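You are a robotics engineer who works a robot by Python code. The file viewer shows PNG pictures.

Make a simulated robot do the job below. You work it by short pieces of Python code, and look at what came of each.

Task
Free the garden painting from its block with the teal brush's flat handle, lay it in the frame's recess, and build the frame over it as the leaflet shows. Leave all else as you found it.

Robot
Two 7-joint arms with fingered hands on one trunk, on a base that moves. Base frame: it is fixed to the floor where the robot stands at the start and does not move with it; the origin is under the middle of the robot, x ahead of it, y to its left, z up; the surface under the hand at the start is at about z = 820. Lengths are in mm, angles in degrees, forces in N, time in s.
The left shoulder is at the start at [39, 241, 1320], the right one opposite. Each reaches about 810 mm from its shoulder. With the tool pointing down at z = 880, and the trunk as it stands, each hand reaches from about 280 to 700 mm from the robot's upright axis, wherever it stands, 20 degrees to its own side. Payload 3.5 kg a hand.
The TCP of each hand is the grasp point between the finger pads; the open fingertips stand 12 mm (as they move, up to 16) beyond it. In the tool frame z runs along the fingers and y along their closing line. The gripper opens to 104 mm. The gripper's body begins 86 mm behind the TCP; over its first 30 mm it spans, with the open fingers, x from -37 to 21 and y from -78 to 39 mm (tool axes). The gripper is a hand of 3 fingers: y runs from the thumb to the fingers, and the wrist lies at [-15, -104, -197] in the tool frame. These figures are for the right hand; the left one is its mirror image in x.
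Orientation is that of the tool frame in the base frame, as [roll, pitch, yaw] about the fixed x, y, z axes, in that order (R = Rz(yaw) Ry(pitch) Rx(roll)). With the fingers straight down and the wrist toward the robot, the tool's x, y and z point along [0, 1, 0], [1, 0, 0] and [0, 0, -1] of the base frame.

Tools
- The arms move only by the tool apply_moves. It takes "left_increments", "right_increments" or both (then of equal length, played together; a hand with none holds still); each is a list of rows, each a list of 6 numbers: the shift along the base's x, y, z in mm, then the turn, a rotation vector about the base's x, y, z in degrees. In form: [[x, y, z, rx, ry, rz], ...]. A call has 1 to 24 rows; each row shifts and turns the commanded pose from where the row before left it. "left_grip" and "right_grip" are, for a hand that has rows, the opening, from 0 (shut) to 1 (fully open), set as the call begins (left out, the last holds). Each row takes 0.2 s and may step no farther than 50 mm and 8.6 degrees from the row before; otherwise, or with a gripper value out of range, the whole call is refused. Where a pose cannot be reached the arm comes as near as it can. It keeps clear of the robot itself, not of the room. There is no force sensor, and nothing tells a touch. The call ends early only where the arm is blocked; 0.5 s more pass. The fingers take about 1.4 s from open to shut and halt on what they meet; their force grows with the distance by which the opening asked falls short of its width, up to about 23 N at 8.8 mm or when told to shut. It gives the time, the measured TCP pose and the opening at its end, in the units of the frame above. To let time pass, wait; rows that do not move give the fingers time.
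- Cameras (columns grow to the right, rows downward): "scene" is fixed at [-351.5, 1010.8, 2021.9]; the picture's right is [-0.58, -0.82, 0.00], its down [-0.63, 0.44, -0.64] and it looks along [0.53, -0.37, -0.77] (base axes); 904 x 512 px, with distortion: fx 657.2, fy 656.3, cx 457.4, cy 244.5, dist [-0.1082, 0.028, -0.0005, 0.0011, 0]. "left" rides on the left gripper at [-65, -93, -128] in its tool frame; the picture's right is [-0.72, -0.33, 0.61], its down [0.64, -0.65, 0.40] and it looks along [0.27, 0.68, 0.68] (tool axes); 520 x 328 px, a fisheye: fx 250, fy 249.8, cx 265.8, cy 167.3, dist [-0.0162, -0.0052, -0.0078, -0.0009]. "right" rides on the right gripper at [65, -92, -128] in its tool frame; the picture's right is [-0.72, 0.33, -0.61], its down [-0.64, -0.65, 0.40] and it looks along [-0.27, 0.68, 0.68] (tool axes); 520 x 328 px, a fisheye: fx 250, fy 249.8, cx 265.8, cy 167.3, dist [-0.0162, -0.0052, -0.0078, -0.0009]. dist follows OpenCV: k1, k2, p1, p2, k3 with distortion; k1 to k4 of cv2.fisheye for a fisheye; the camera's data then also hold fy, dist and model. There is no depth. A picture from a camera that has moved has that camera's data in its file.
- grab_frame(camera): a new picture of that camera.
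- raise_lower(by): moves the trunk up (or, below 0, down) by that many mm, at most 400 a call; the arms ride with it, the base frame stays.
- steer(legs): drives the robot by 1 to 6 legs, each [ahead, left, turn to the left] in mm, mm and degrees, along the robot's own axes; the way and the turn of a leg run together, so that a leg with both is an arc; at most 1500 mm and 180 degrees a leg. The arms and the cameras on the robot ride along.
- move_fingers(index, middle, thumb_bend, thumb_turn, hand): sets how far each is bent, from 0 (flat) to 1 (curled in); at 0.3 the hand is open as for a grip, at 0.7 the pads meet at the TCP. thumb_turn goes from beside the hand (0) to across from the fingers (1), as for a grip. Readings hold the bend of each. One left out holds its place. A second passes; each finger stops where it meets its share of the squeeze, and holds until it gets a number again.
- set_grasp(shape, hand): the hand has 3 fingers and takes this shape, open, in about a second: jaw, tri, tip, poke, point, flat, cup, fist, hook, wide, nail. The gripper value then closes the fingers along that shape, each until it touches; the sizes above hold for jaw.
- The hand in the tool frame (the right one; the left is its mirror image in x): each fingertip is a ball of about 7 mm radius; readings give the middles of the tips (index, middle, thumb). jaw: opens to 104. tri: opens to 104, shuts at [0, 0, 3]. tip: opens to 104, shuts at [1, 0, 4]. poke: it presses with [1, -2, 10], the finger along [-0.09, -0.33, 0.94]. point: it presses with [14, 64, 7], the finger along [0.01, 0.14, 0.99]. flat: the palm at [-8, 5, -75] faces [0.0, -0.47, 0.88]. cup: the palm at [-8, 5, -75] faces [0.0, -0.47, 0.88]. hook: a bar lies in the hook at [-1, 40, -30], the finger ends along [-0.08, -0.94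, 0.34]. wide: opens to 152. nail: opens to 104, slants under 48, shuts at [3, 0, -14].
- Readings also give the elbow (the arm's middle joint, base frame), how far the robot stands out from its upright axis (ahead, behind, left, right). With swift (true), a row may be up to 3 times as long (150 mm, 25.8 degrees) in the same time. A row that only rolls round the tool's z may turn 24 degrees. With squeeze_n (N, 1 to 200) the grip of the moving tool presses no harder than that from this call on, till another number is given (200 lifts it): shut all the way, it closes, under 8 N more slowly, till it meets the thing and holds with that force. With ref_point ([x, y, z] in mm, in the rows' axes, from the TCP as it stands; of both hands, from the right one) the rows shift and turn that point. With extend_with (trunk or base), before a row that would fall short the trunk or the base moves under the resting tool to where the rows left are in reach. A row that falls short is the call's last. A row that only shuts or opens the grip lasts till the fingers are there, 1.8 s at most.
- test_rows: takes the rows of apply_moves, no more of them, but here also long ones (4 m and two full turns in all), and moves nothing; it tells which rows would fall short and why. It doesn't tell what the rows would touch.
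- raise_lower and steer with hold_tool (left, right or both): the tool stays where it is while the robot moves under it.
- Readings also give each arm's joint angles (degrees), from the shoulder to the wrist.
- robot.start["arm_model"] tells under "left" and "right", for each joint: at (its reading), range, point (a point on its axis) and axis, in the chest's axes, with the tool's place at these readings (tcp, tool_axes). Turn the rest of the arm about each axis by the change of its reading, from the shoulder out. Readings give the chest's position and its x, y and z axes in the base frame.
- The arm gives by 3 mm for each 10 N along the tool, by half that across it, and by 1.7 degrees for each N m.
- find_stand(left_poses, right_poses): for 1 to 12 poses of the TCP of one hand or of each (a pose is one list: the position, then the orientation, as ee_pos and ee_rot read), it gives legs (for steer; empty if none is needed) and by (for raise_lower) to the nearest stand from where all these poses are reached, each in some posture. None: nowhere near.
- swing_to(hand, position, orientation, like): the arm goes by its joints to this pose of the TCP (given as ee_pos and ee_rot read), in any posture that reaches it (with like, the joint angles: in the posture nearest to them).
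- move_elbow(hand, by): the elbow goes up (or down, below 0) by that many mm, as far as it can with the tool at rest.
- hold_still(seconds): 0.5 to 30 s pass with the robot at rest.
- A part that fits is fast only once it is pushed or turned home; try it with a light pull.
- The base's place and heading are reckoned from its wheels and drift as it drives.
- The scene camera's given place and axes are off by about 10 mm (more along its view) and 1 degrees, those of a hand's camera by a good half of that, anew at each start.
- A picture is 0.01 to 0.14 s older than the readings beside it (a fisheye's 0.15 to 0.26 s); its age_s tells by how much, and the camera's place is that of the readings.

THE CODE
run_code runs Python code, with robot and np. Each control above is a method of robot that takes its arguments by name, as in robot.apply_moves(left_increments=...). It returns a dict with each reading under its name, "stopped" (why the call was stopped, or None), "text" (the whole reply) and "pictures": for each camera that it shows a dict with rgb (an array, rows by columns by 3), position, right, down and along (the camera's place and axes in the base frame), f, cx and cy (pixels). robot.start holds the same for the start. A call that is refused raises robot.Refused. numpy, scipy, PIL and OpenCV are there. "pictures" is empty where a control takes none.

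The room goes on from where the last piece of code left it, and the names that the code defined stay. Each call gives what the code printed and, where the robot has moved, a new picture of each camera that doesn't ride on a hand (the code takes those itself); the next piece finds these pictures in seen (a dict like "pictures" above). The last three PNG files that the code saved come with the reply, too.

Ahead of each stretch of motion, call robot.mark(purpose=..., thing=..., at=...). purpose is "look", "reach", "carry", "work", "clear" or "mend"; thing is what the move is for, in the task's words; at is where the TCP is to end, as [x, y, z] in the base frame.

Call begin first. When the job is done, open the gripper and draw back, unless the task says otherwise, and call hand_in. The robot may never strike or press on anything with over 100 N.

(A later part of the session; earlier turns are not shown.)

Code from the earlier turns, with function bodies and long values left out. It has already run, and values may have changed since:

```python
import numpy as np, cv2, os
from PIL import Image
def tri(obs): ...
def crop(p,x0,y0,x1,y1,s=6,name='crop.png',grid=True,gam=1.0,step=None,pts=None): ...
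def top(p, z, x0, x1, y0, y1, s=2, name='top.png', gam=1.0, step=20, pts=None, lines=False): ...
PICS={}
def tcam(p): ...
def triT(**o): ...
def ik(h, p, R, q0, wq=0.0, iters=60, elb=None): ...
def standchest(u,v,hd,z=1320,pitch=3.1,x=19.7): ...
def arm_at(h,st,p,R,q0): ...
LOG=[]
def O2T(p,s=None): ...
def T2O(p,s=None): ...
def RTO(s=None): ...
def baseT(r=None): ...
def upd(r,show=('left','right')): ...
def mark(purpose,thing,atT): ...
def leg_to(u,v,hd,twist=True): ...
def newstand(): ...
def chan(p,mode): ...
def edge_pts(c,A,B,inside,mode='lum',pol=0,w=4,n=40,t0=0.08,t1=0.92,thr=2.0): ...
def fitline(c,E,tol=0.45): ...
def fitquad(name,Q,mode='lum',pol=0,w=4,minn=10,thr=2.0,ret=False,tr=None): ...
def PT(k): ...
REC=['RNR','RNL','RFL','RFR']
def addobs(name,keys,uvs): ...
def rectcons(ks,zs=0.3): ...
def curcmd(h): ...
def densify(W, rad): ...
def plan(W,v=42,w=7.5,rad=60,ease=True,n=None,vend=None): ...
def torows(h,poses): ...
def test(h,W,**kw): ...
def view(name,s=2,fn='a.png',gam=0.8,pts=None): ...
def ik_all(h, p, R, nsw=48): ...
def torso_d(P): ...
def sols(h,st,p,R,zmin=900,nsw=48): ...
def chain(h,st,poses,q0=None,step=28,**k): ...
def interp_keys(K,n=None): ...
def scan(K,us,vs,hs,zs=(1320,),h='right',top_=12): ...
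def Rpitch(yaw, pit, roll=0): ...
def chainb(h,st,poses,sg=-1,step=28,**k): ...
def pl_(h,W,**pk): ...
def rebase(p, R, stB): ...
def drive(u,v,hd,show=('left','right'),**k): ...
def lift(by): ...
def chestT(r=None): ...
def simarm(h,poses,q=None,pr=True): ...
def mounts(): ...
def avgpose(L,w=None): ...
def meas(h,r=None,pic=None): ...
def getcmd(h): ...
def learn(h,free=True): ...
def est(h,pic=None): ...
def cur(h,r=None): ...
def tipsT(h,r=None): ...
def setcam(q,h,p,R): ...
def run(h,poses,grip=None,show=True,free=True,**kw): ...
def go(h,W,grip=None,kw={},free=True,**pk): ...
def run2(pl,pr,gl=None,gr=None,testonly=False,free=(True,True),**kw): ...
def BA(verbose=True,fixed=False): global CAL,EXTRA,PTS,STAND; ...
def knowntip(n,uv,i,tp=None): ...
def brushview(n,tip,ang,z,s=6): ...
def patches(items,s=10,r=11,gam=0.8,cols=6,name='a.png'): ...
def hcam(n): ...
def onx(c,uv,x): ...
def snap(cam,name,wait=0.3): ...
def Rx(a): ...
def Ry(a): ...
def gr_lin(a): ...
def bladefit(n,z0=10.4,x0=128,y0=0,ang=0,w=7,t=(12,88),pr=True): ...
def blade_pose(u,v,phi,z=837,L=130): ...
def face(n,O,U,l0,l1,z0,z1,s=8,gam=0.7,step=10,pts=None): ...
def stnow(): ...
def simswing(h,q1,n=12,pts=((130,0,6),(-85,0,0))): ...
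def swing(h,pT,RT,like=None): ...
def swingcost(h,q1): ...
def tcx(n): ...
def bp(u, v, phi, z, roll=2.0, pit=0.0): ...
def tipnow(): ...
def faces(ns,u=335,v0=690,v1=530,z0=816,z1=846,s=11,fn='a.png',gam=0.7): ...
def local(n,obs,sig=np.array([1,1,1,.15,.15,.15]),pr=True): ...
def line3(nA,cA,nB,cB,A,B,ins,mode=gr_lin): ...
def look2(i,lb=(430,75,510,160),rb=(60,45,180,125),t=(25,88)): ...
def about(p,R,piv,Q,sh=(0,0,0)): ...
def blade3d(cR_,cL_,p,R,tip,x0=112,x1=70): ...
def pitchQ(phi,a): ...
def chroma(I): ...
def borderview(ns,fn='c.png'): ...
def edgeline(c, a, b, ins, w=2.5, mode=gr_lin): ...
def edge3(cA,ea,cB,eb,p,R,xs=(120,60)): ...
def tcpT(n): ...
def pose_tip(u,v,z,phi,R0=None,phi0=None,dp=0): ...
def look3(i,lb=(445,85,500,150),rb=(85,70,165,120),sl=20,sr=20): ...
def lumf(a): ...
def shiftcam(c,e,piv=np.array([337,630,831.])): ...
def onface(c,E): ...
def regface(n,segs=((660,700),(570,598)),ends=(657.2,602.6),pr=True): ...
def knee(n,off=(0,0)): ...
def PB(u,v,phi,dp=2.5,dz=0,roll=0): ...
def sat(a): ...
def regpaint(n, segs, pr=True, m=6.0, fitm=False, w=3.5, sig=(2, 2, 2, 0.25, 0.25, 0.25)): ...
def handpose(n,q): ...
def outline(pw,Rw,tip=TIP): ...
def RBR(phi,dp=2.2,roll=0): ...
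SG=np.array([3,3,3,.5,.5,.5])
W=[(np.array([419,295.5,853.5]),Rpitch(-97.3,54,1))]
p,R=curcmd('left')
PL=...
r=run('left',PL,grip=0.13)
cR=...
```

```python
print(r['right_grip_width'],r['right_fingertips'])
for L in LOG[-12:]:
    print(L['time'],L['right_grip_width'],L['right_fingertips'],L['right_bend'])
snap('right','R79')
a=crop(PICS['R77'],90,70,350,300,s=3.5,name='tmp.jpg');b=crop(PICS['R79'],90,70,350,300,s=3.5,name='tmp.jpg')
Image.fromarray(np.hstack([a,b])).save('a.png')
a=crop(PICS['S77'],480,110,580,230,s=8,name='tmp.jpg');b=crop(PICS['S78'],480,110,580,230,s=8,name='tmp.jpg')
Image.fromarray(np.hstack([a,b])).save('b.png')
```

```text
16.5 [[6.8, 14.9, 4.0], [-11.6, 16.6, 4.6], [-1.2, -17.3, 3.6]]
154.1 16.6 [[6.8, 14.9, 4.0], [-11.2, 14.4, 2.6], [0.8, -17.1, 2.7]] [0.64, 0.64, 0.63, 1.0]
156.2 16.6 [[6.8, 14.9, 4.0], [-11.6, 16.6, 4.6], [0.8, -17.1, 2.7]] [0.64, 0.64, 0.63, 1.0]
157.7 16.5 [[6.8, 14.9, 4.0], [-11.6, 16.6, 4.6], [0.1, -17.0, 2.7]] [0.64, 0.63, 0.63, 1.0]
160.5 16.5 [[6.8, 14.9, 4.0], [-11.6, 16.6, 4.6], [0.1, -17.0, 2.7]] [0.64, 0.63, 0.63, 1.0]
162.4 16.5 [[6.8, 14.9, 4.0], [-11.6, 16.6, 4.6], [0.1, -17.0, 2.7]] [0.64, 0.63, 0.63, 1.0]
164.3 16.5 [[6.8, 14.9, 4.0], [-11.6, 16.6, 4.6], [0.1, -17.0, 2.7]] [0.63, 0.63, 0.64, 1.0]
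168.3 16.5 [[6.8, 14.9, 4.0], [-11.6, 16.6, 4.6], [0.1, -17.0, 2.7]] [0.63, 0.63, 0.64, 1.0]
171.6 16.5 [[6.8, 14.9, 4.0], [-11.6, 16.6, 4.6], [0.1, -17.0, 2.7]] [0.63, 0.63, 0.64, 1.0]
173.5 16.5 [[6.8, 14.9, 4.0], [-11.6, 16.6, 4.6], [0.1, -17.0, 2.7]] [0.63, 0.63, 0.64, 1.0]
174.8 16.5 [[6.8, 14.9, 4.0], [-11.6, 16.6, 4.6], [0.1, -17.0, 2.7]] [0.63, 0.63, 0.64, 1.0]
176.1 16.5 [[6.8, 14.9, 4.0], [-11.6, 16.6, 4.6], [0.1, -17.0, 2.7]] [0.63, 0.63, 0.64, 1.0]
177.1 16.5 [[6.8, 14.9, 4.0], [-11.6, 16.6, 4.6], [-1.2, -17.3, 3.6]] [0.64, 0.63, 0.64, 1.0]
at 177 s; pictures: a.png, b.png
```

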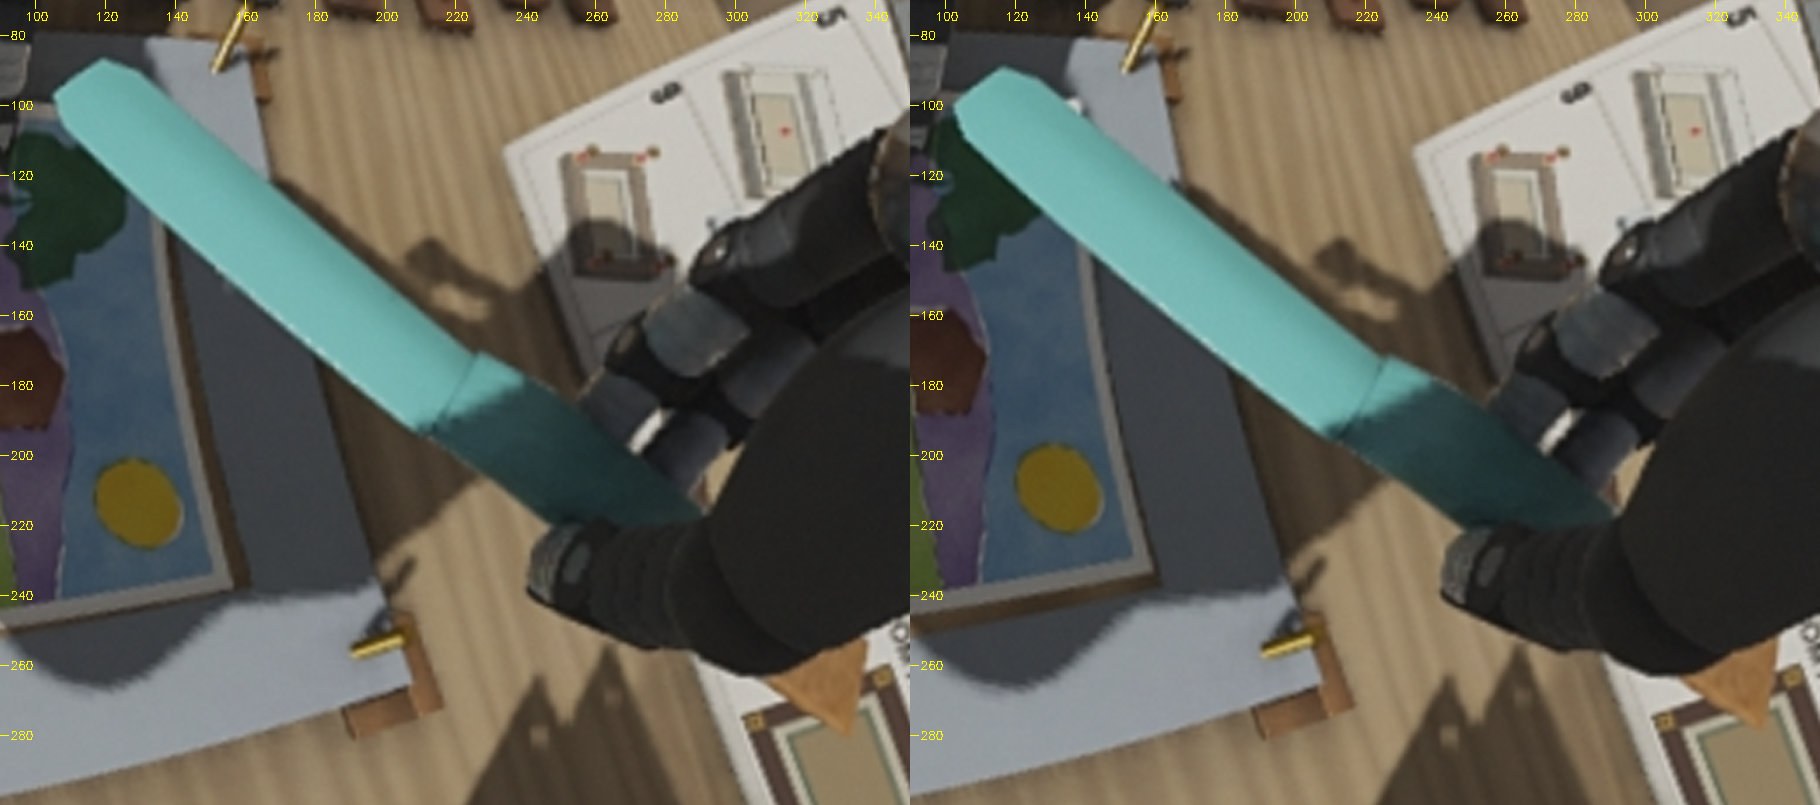

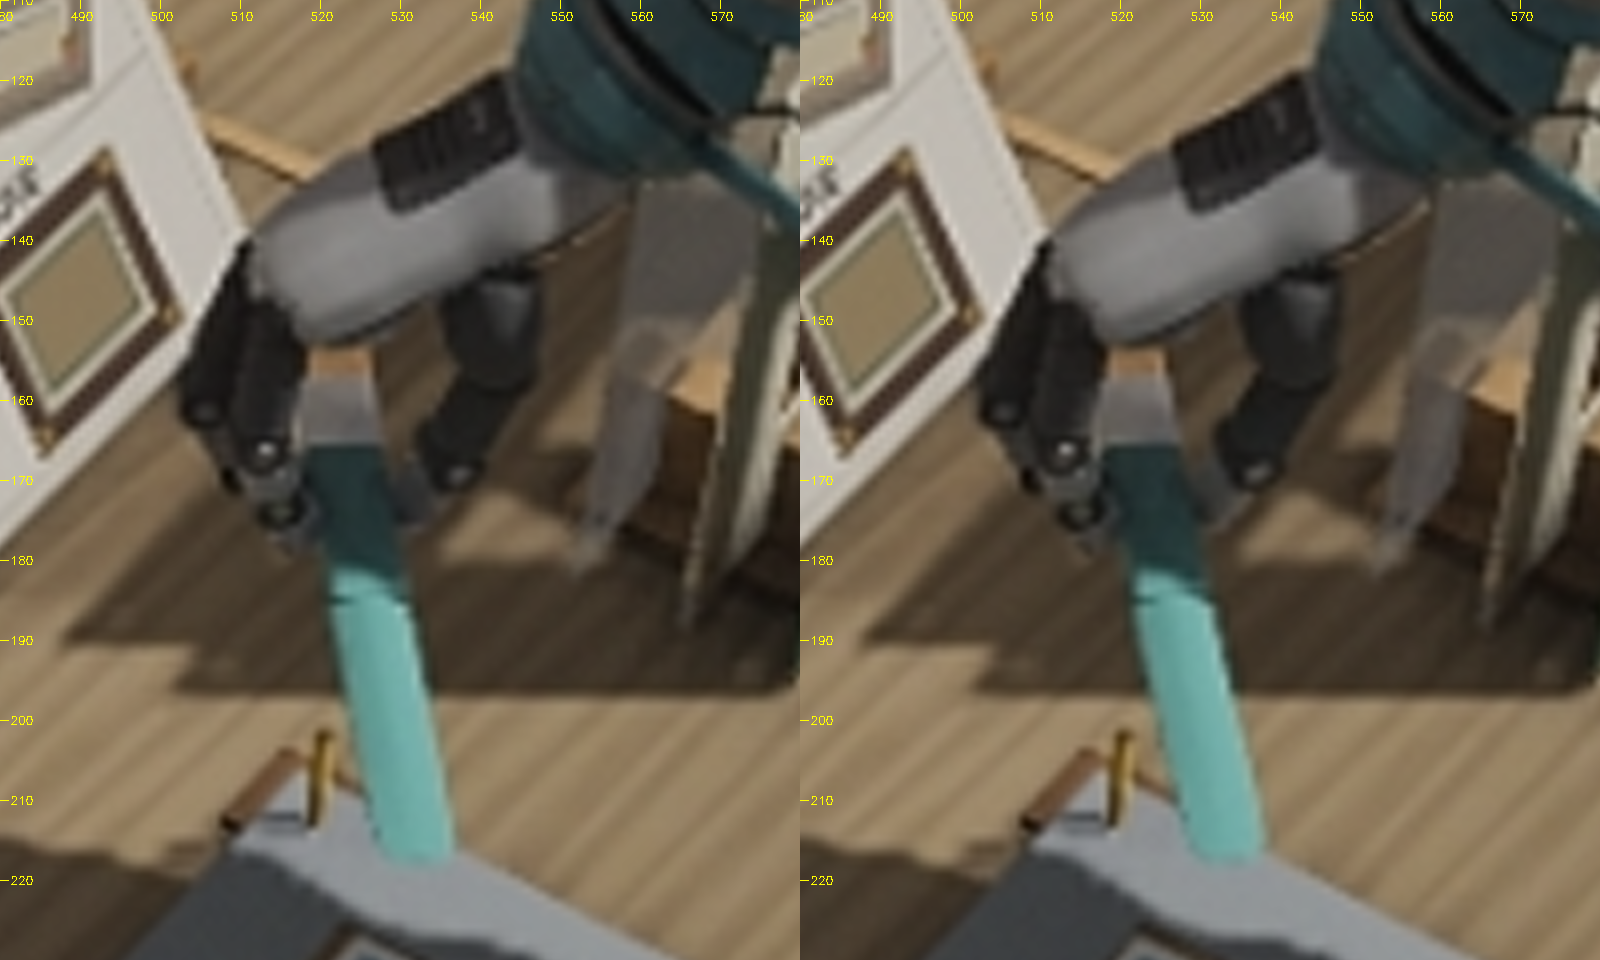

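```python
p,R=curcmd('left'); th=(tipsT('left')[2]-cur('left')[0])@cur('left')[1]; print(th)
T0=p+R@th; print(T0)
def bythumb(T,R,th=th): return np.array(T)-R@th,R
PL=[bythumb(T0+np.array([-2.0,0.3,2.5])*f,Rpitch(-96+3*f,47-18*f,1)) for f in (0.15,0.42,0.72,1)]
o=simarm('left',PL+[bythumb(T0+np.array([-2,20,3]),Rpitch(-92,18,1))])
mark('clear','garden painting',PL[-1][0])
r=run('left',PL)
snap('right','R80');snap('left','L80');snap('scene','S80')
cR=local('R80',[('RNR',(52,257.3)),('pNLb',(31.3,89.3)),('pFRb',(191.5,256.5)),('pFRt',(205.5,253.3)),('OFR',(208,266))],SG)
top(cR,832,350,520,110,330,s=6,name='a.png',gam=0.7,step=10,pts=[PT(k) for k in REC])
crop(PICS['L80'],150,100,450,328,s=5,name='b.png',gam=0.7)
print(tipsT('left'),r['left_bend'])
```

```text
[  0.6 -14.5   3.4]
[421.85389005 304.65768132 843.14314919]
[420. 297. 856.] q [  44.   -1.  -76.   50.  143.  -41. -113.] e 0.0 elb [ 292.  701. 1045.] wr [454. 507. 925.]
[419. 296. 856.] q [  47.    1.  -81.   56.  140.  -34. -105.] e 0.1 elb [ 303.  711. 1053.] wr [450. 500. 942.]
[419. 295. 856.] q [ 52.   2. -88.  61. 137. -26. -96.] e 0.1 elb [ 318.  716. 1069.] wr [445. 491. 961.]
[419. 294. 856.] q [ 58.   2. -96.  65. 135. -20. -85.] e 0.1 elb [ 336.  714. 1090.] wr [441. 480. 978.]
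[419. 312. 854.] q [  74.   -1. -116.   71.  134.  -10.  -64.] e 0.0 elb [ 372.  702. 1154.] wr [ 436.  472. 1009.]
left t 178.4 [418.  293.1 856.3] z [-0.012 -0.483 -0.875] y [-0.055 -0.874  0.483] w 16.0 elb [ 336.  711. 1088.] q [58, 1, -96, 64, 133, -21, -84]
   err [-0.8 -1.3  1.1] [ 0.15  0.12 -0.18]
R80 extra [ 4.8   0.    3.73 -0.5   0.4   0.44] res 1.07
[[410.92858263 280.12166363 860.5422673 ]
 [427.96969889 278.08891649 859.02625424]
 [419.37522696 304.1329585  846.36122649]] [0.65, 0.65, 0.64, 1.0]
at 178 s; pictures: scene, a.png, b.png
```

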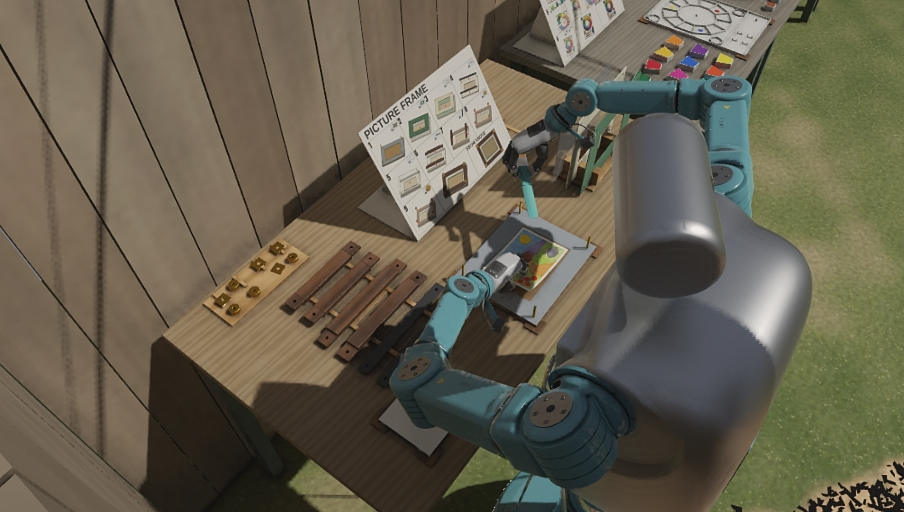

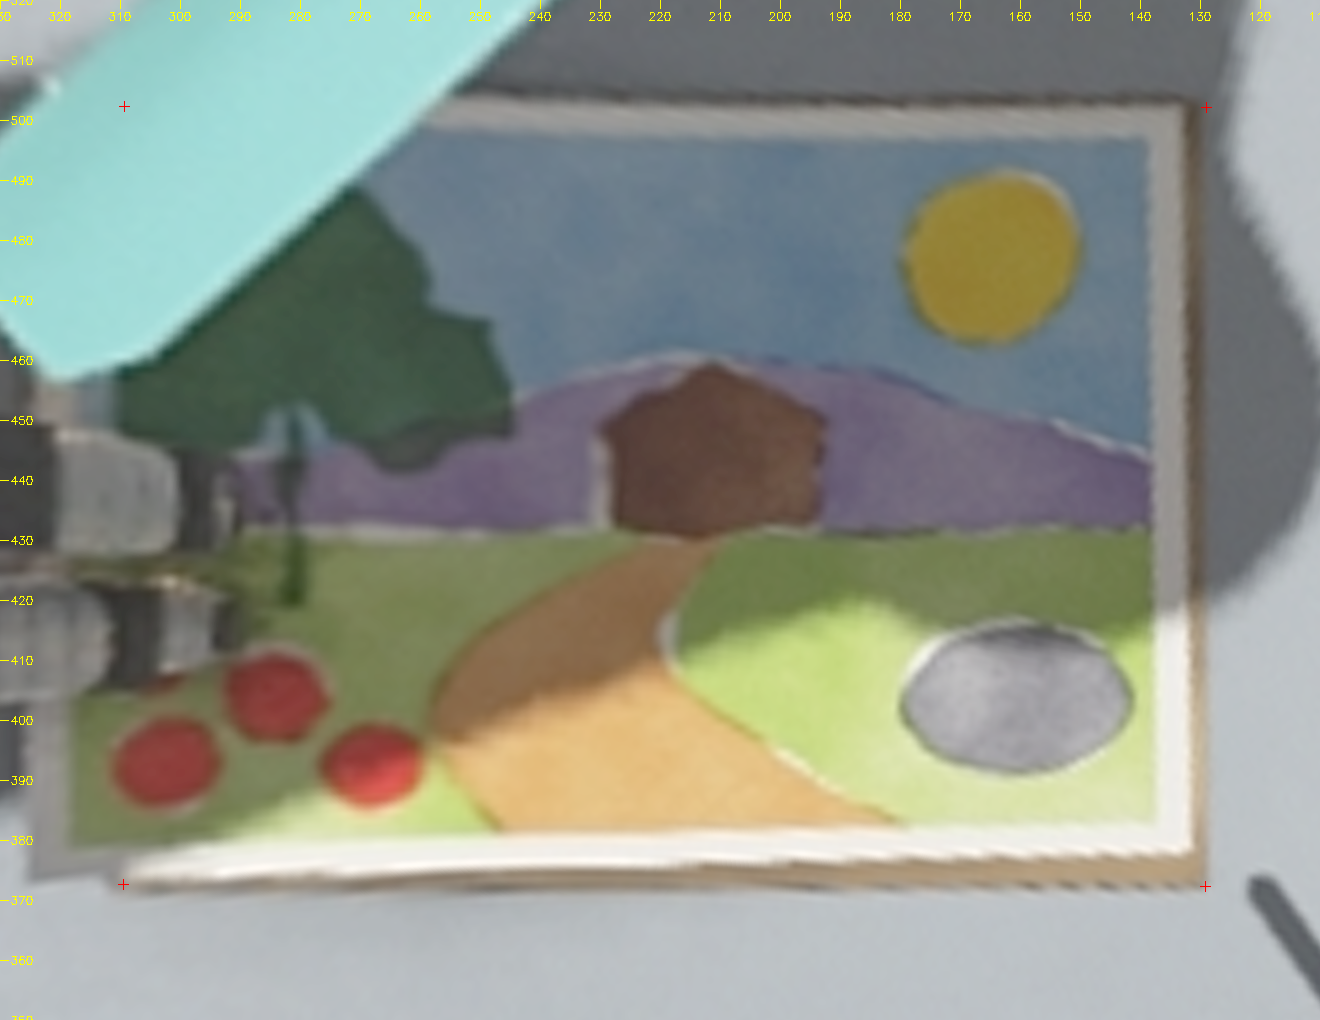

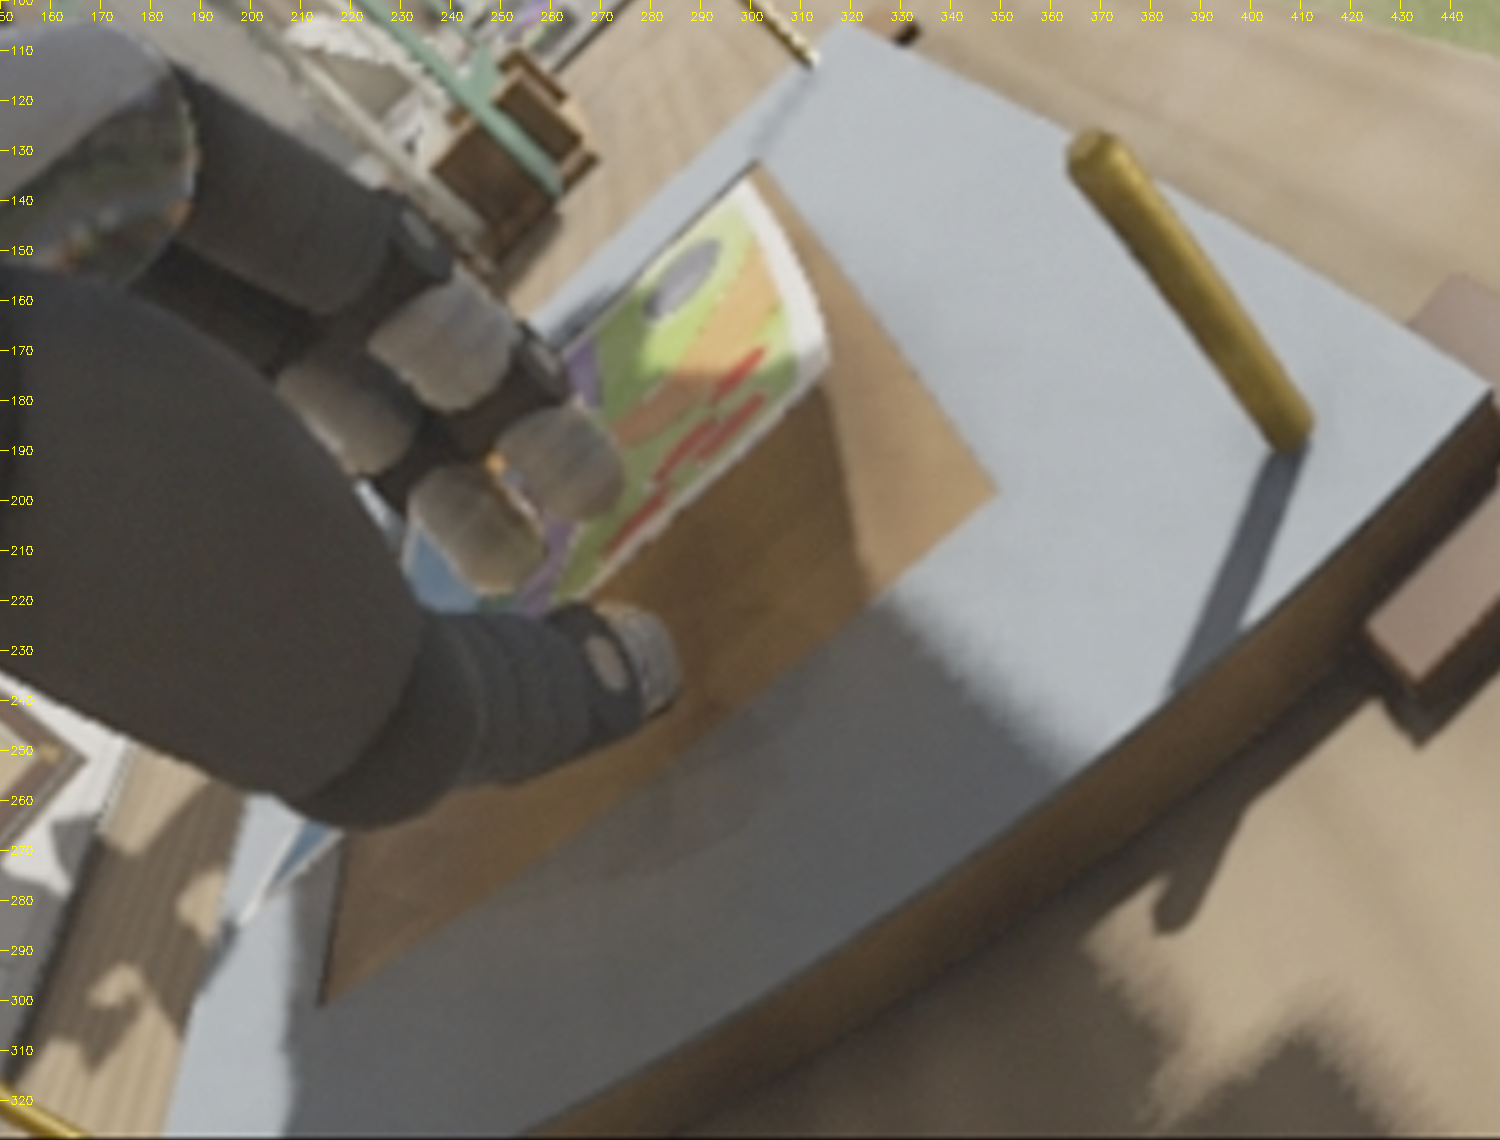

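```python
p,R=curcmd('left'); T0=p+R@th; th2=np.array([0.6,-19.6,3.4])
PL=[bythumb(T0+np.array(d),Rpitch(-93,a,1),th2) for d,a in (((0,0,0),25),((0,1,0),21.5),((0,4,0),20),((0,9,0),20),((0,15,0),20),((0,22,1),20))]
mark('clear','garden painting',PL[-1][0])
r=run('left',PL,grip=0.23)
snap('right','R81');snap('left','L81');snap('scene','S81')
cR=local('R81',[('RNR',(52,257.3)),('pNLb',(31.3,89.3)),('pFRb',(191.5,256.5)),('pFRt',(205.5,253.3)),('OFR',(208,266))],SG)
top(cR,832,350,520,110,330,s=6,name='a.png',gam=0.7,step=10,pts=[PT(k) for k in REC])
crop(PICS['L81'],150,60,450,328,s=5,name='b.png',gam=0.7)
crop(PICS['S81'],420,180,620,360,s=7,name='c.png',gam=0.7)
print(tipsT('left'),r['left_bend'])
```

```text
left t 180.0 [417.4 310.2 857. ] z [-0.003 -0.343 -0.939] y [-0.053 -0.938  0.343] w 25.6 elb [ 363.  712. 1136.] q [68, 1, -108, 70, 122, -15, -61]
   err [-1.   1.1  0.5] [-0.09  0.19  0.11]
R81 extra [ 4.83  0.39  3.83 -0.46  0.44  0.46] res 1.05
[[410.1936072  291.76244802 860.30150179]
 [427.25866032 290.70214037 860.63272651]
 [418.45489392 327.96206014 847.14858487]] [0.61, 0.61, 0.6, 1.0]
at 180 s; pictures: scene, a.png, b.png, c.png
```

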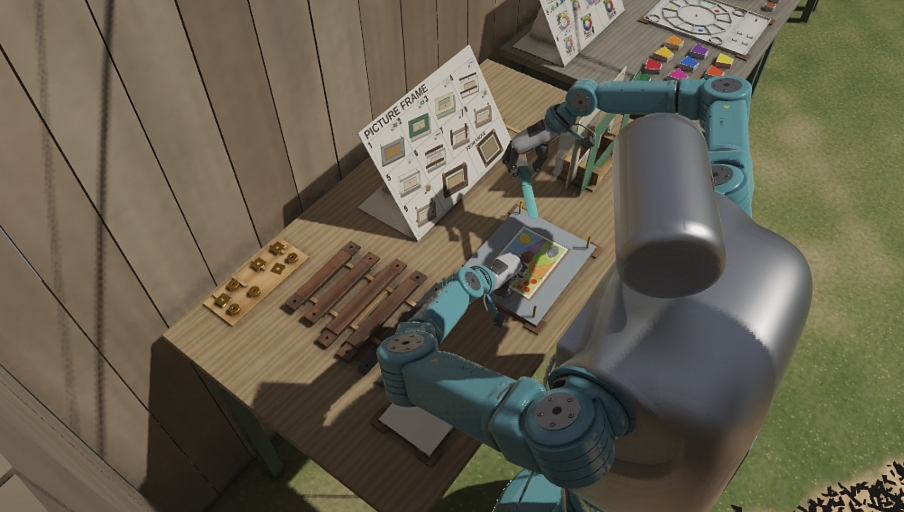

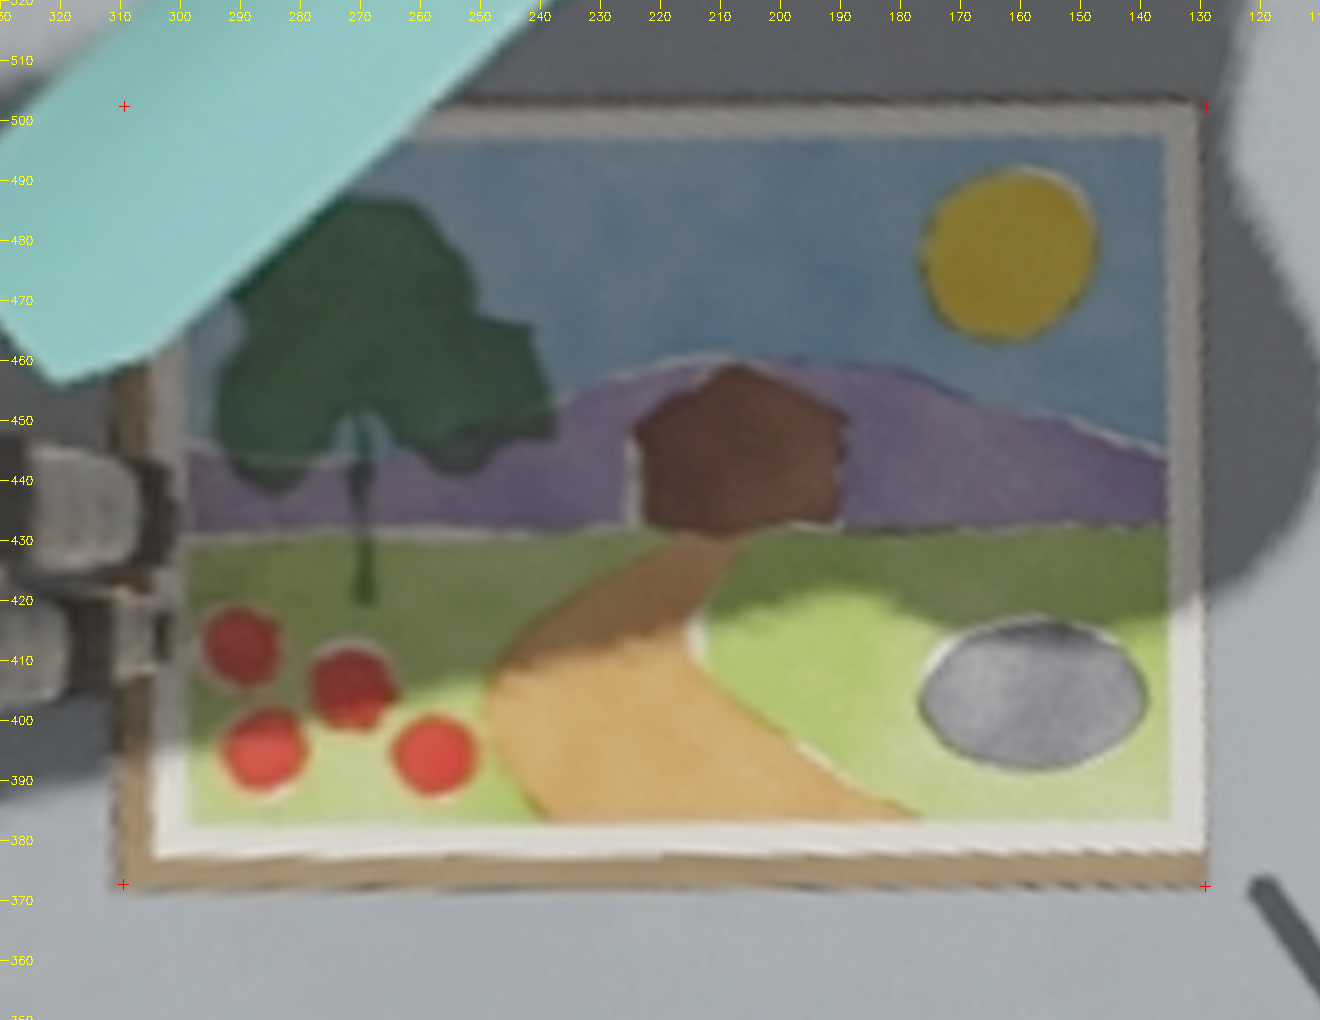

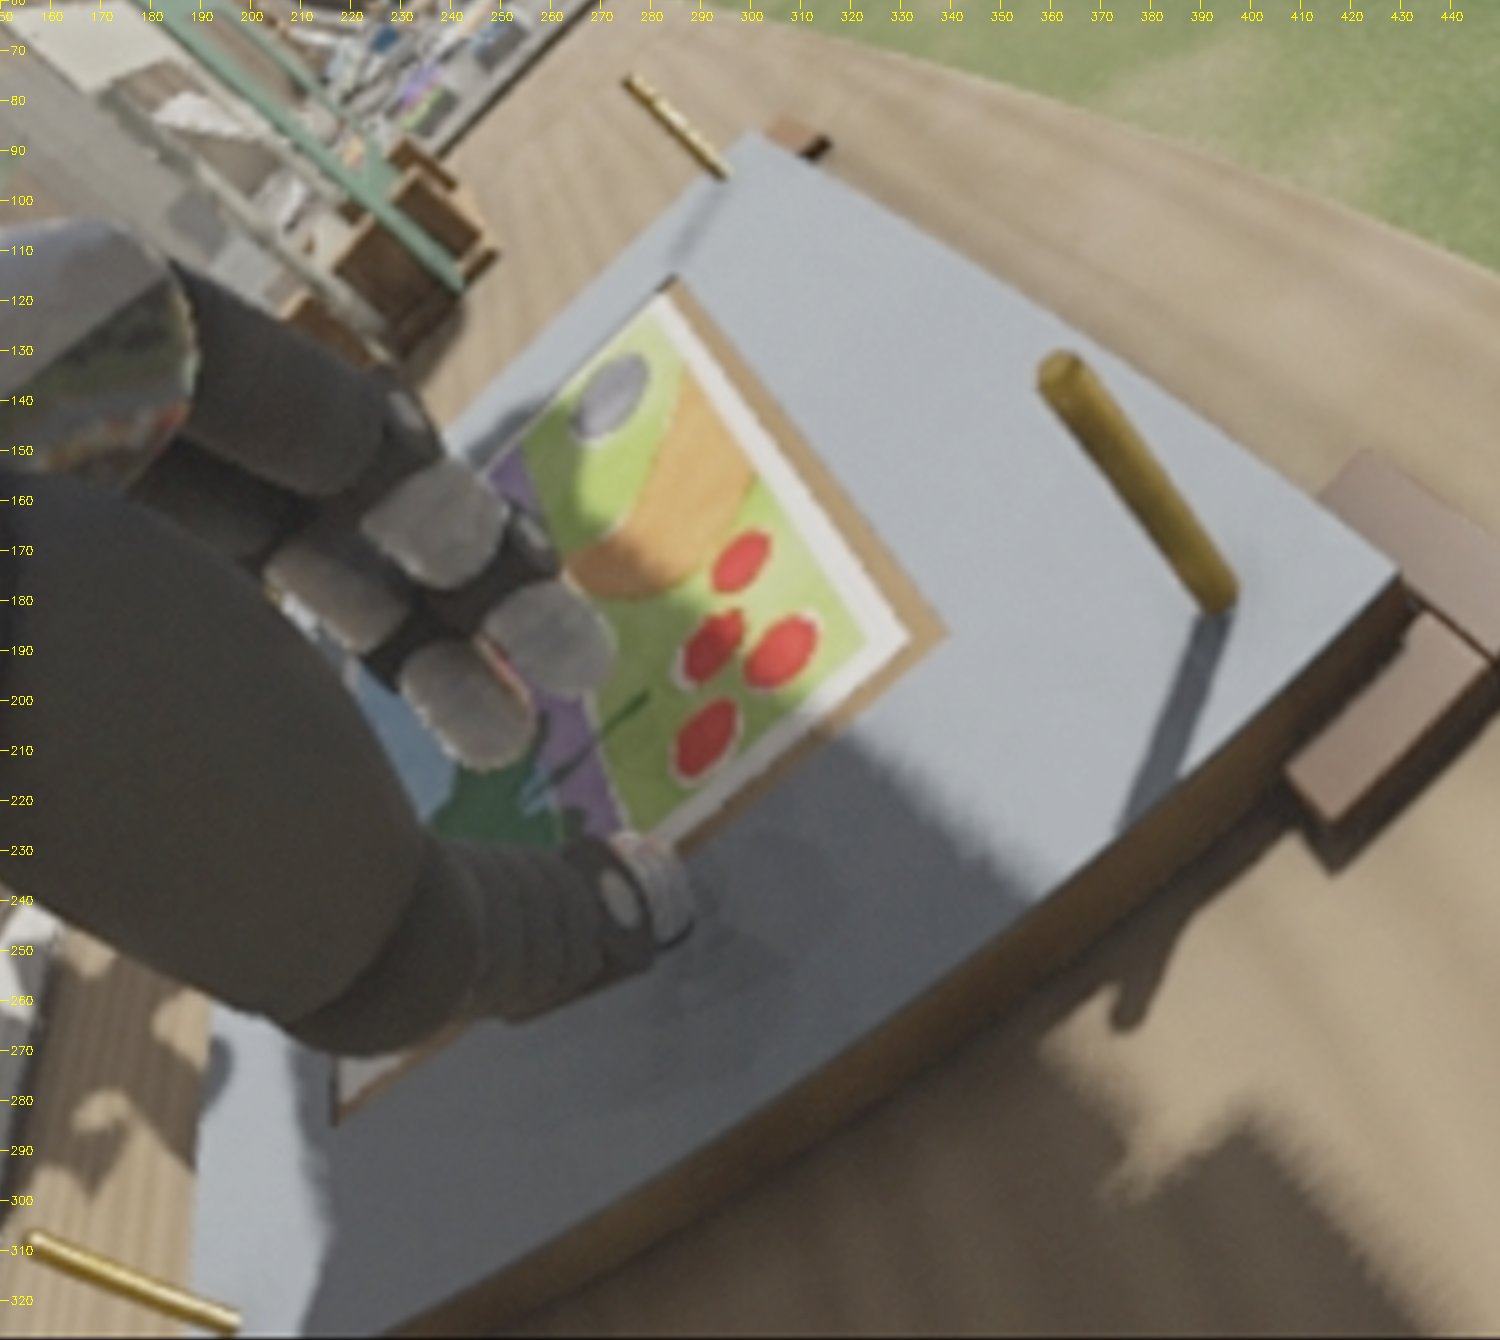

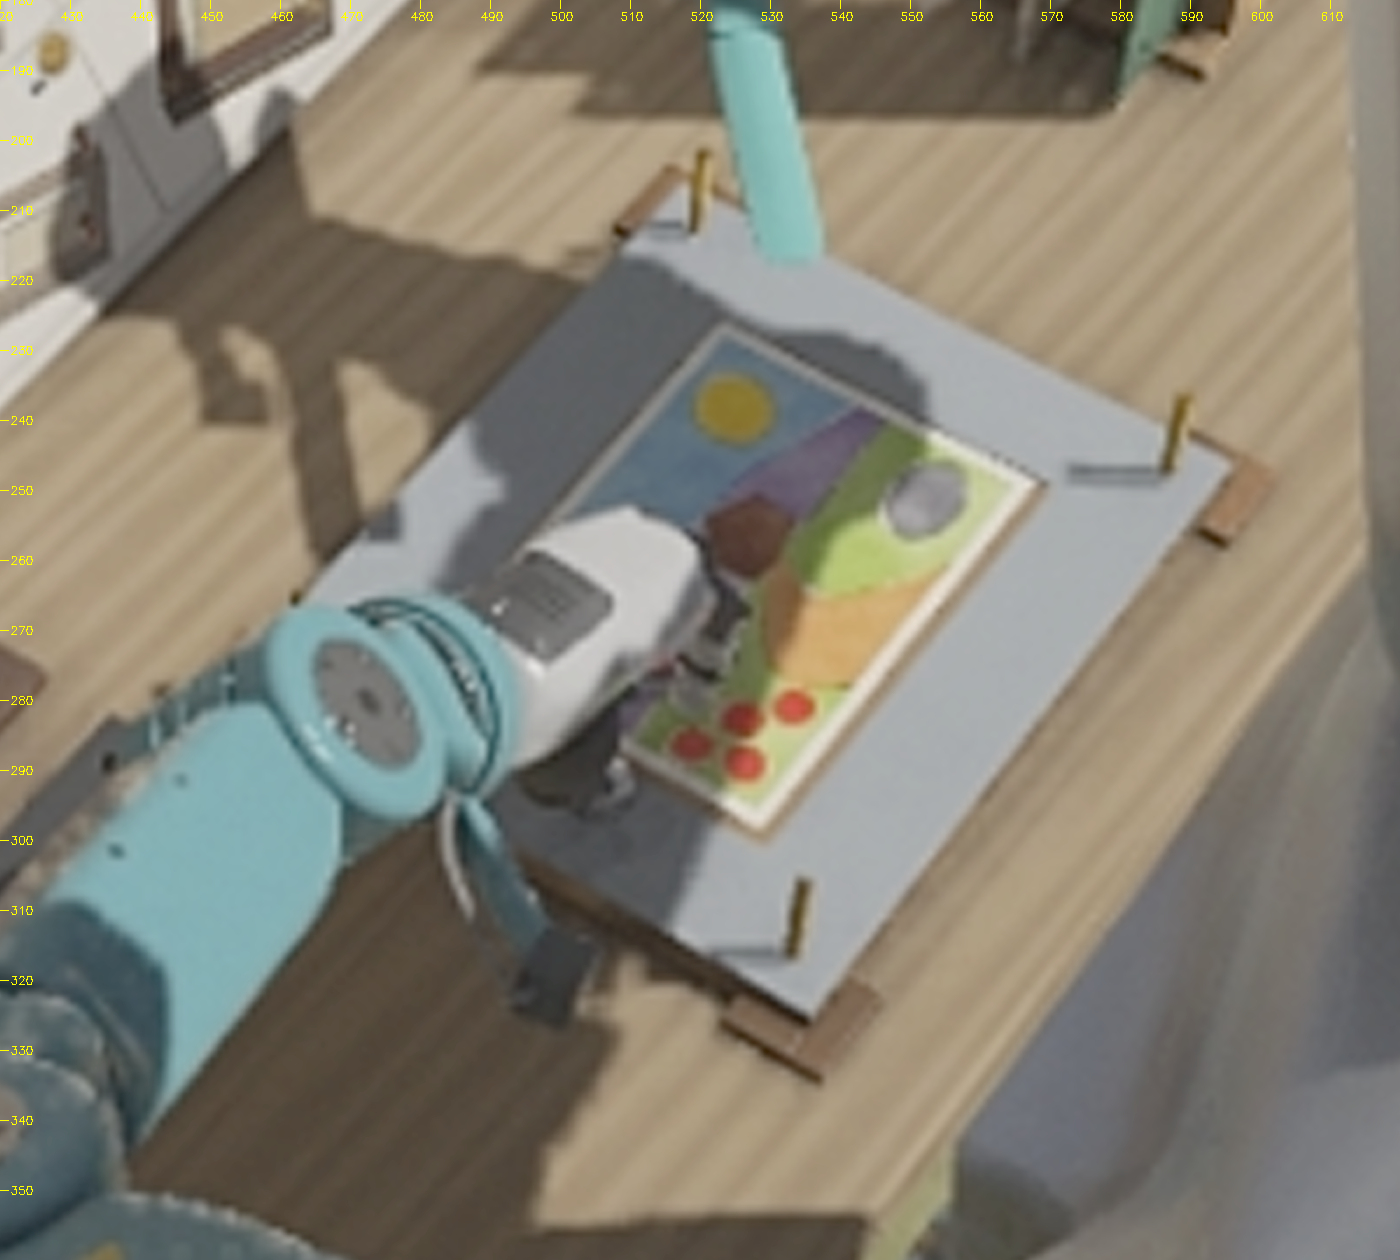

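```python
crop(PICS['L81'],235,105,300,170,s=16,name='a.png',gam=1.0)
a=crop(PICS['R81'],40,225,170,265,s=14,name='tmp.jpg',gam=0.8);b=crop(PICS['R78'],40,225,170,265,s=14,name='tmp.jpg',gam=0.8)
Image.fromarray(np.vstack([a,b])).save('b.png')
crop(PICS['L81'],200,250,250,295,s=20,name='c.png',gam=0.7)
```

```text
at 180 s; pictures: a.png, b.png, c.png
```

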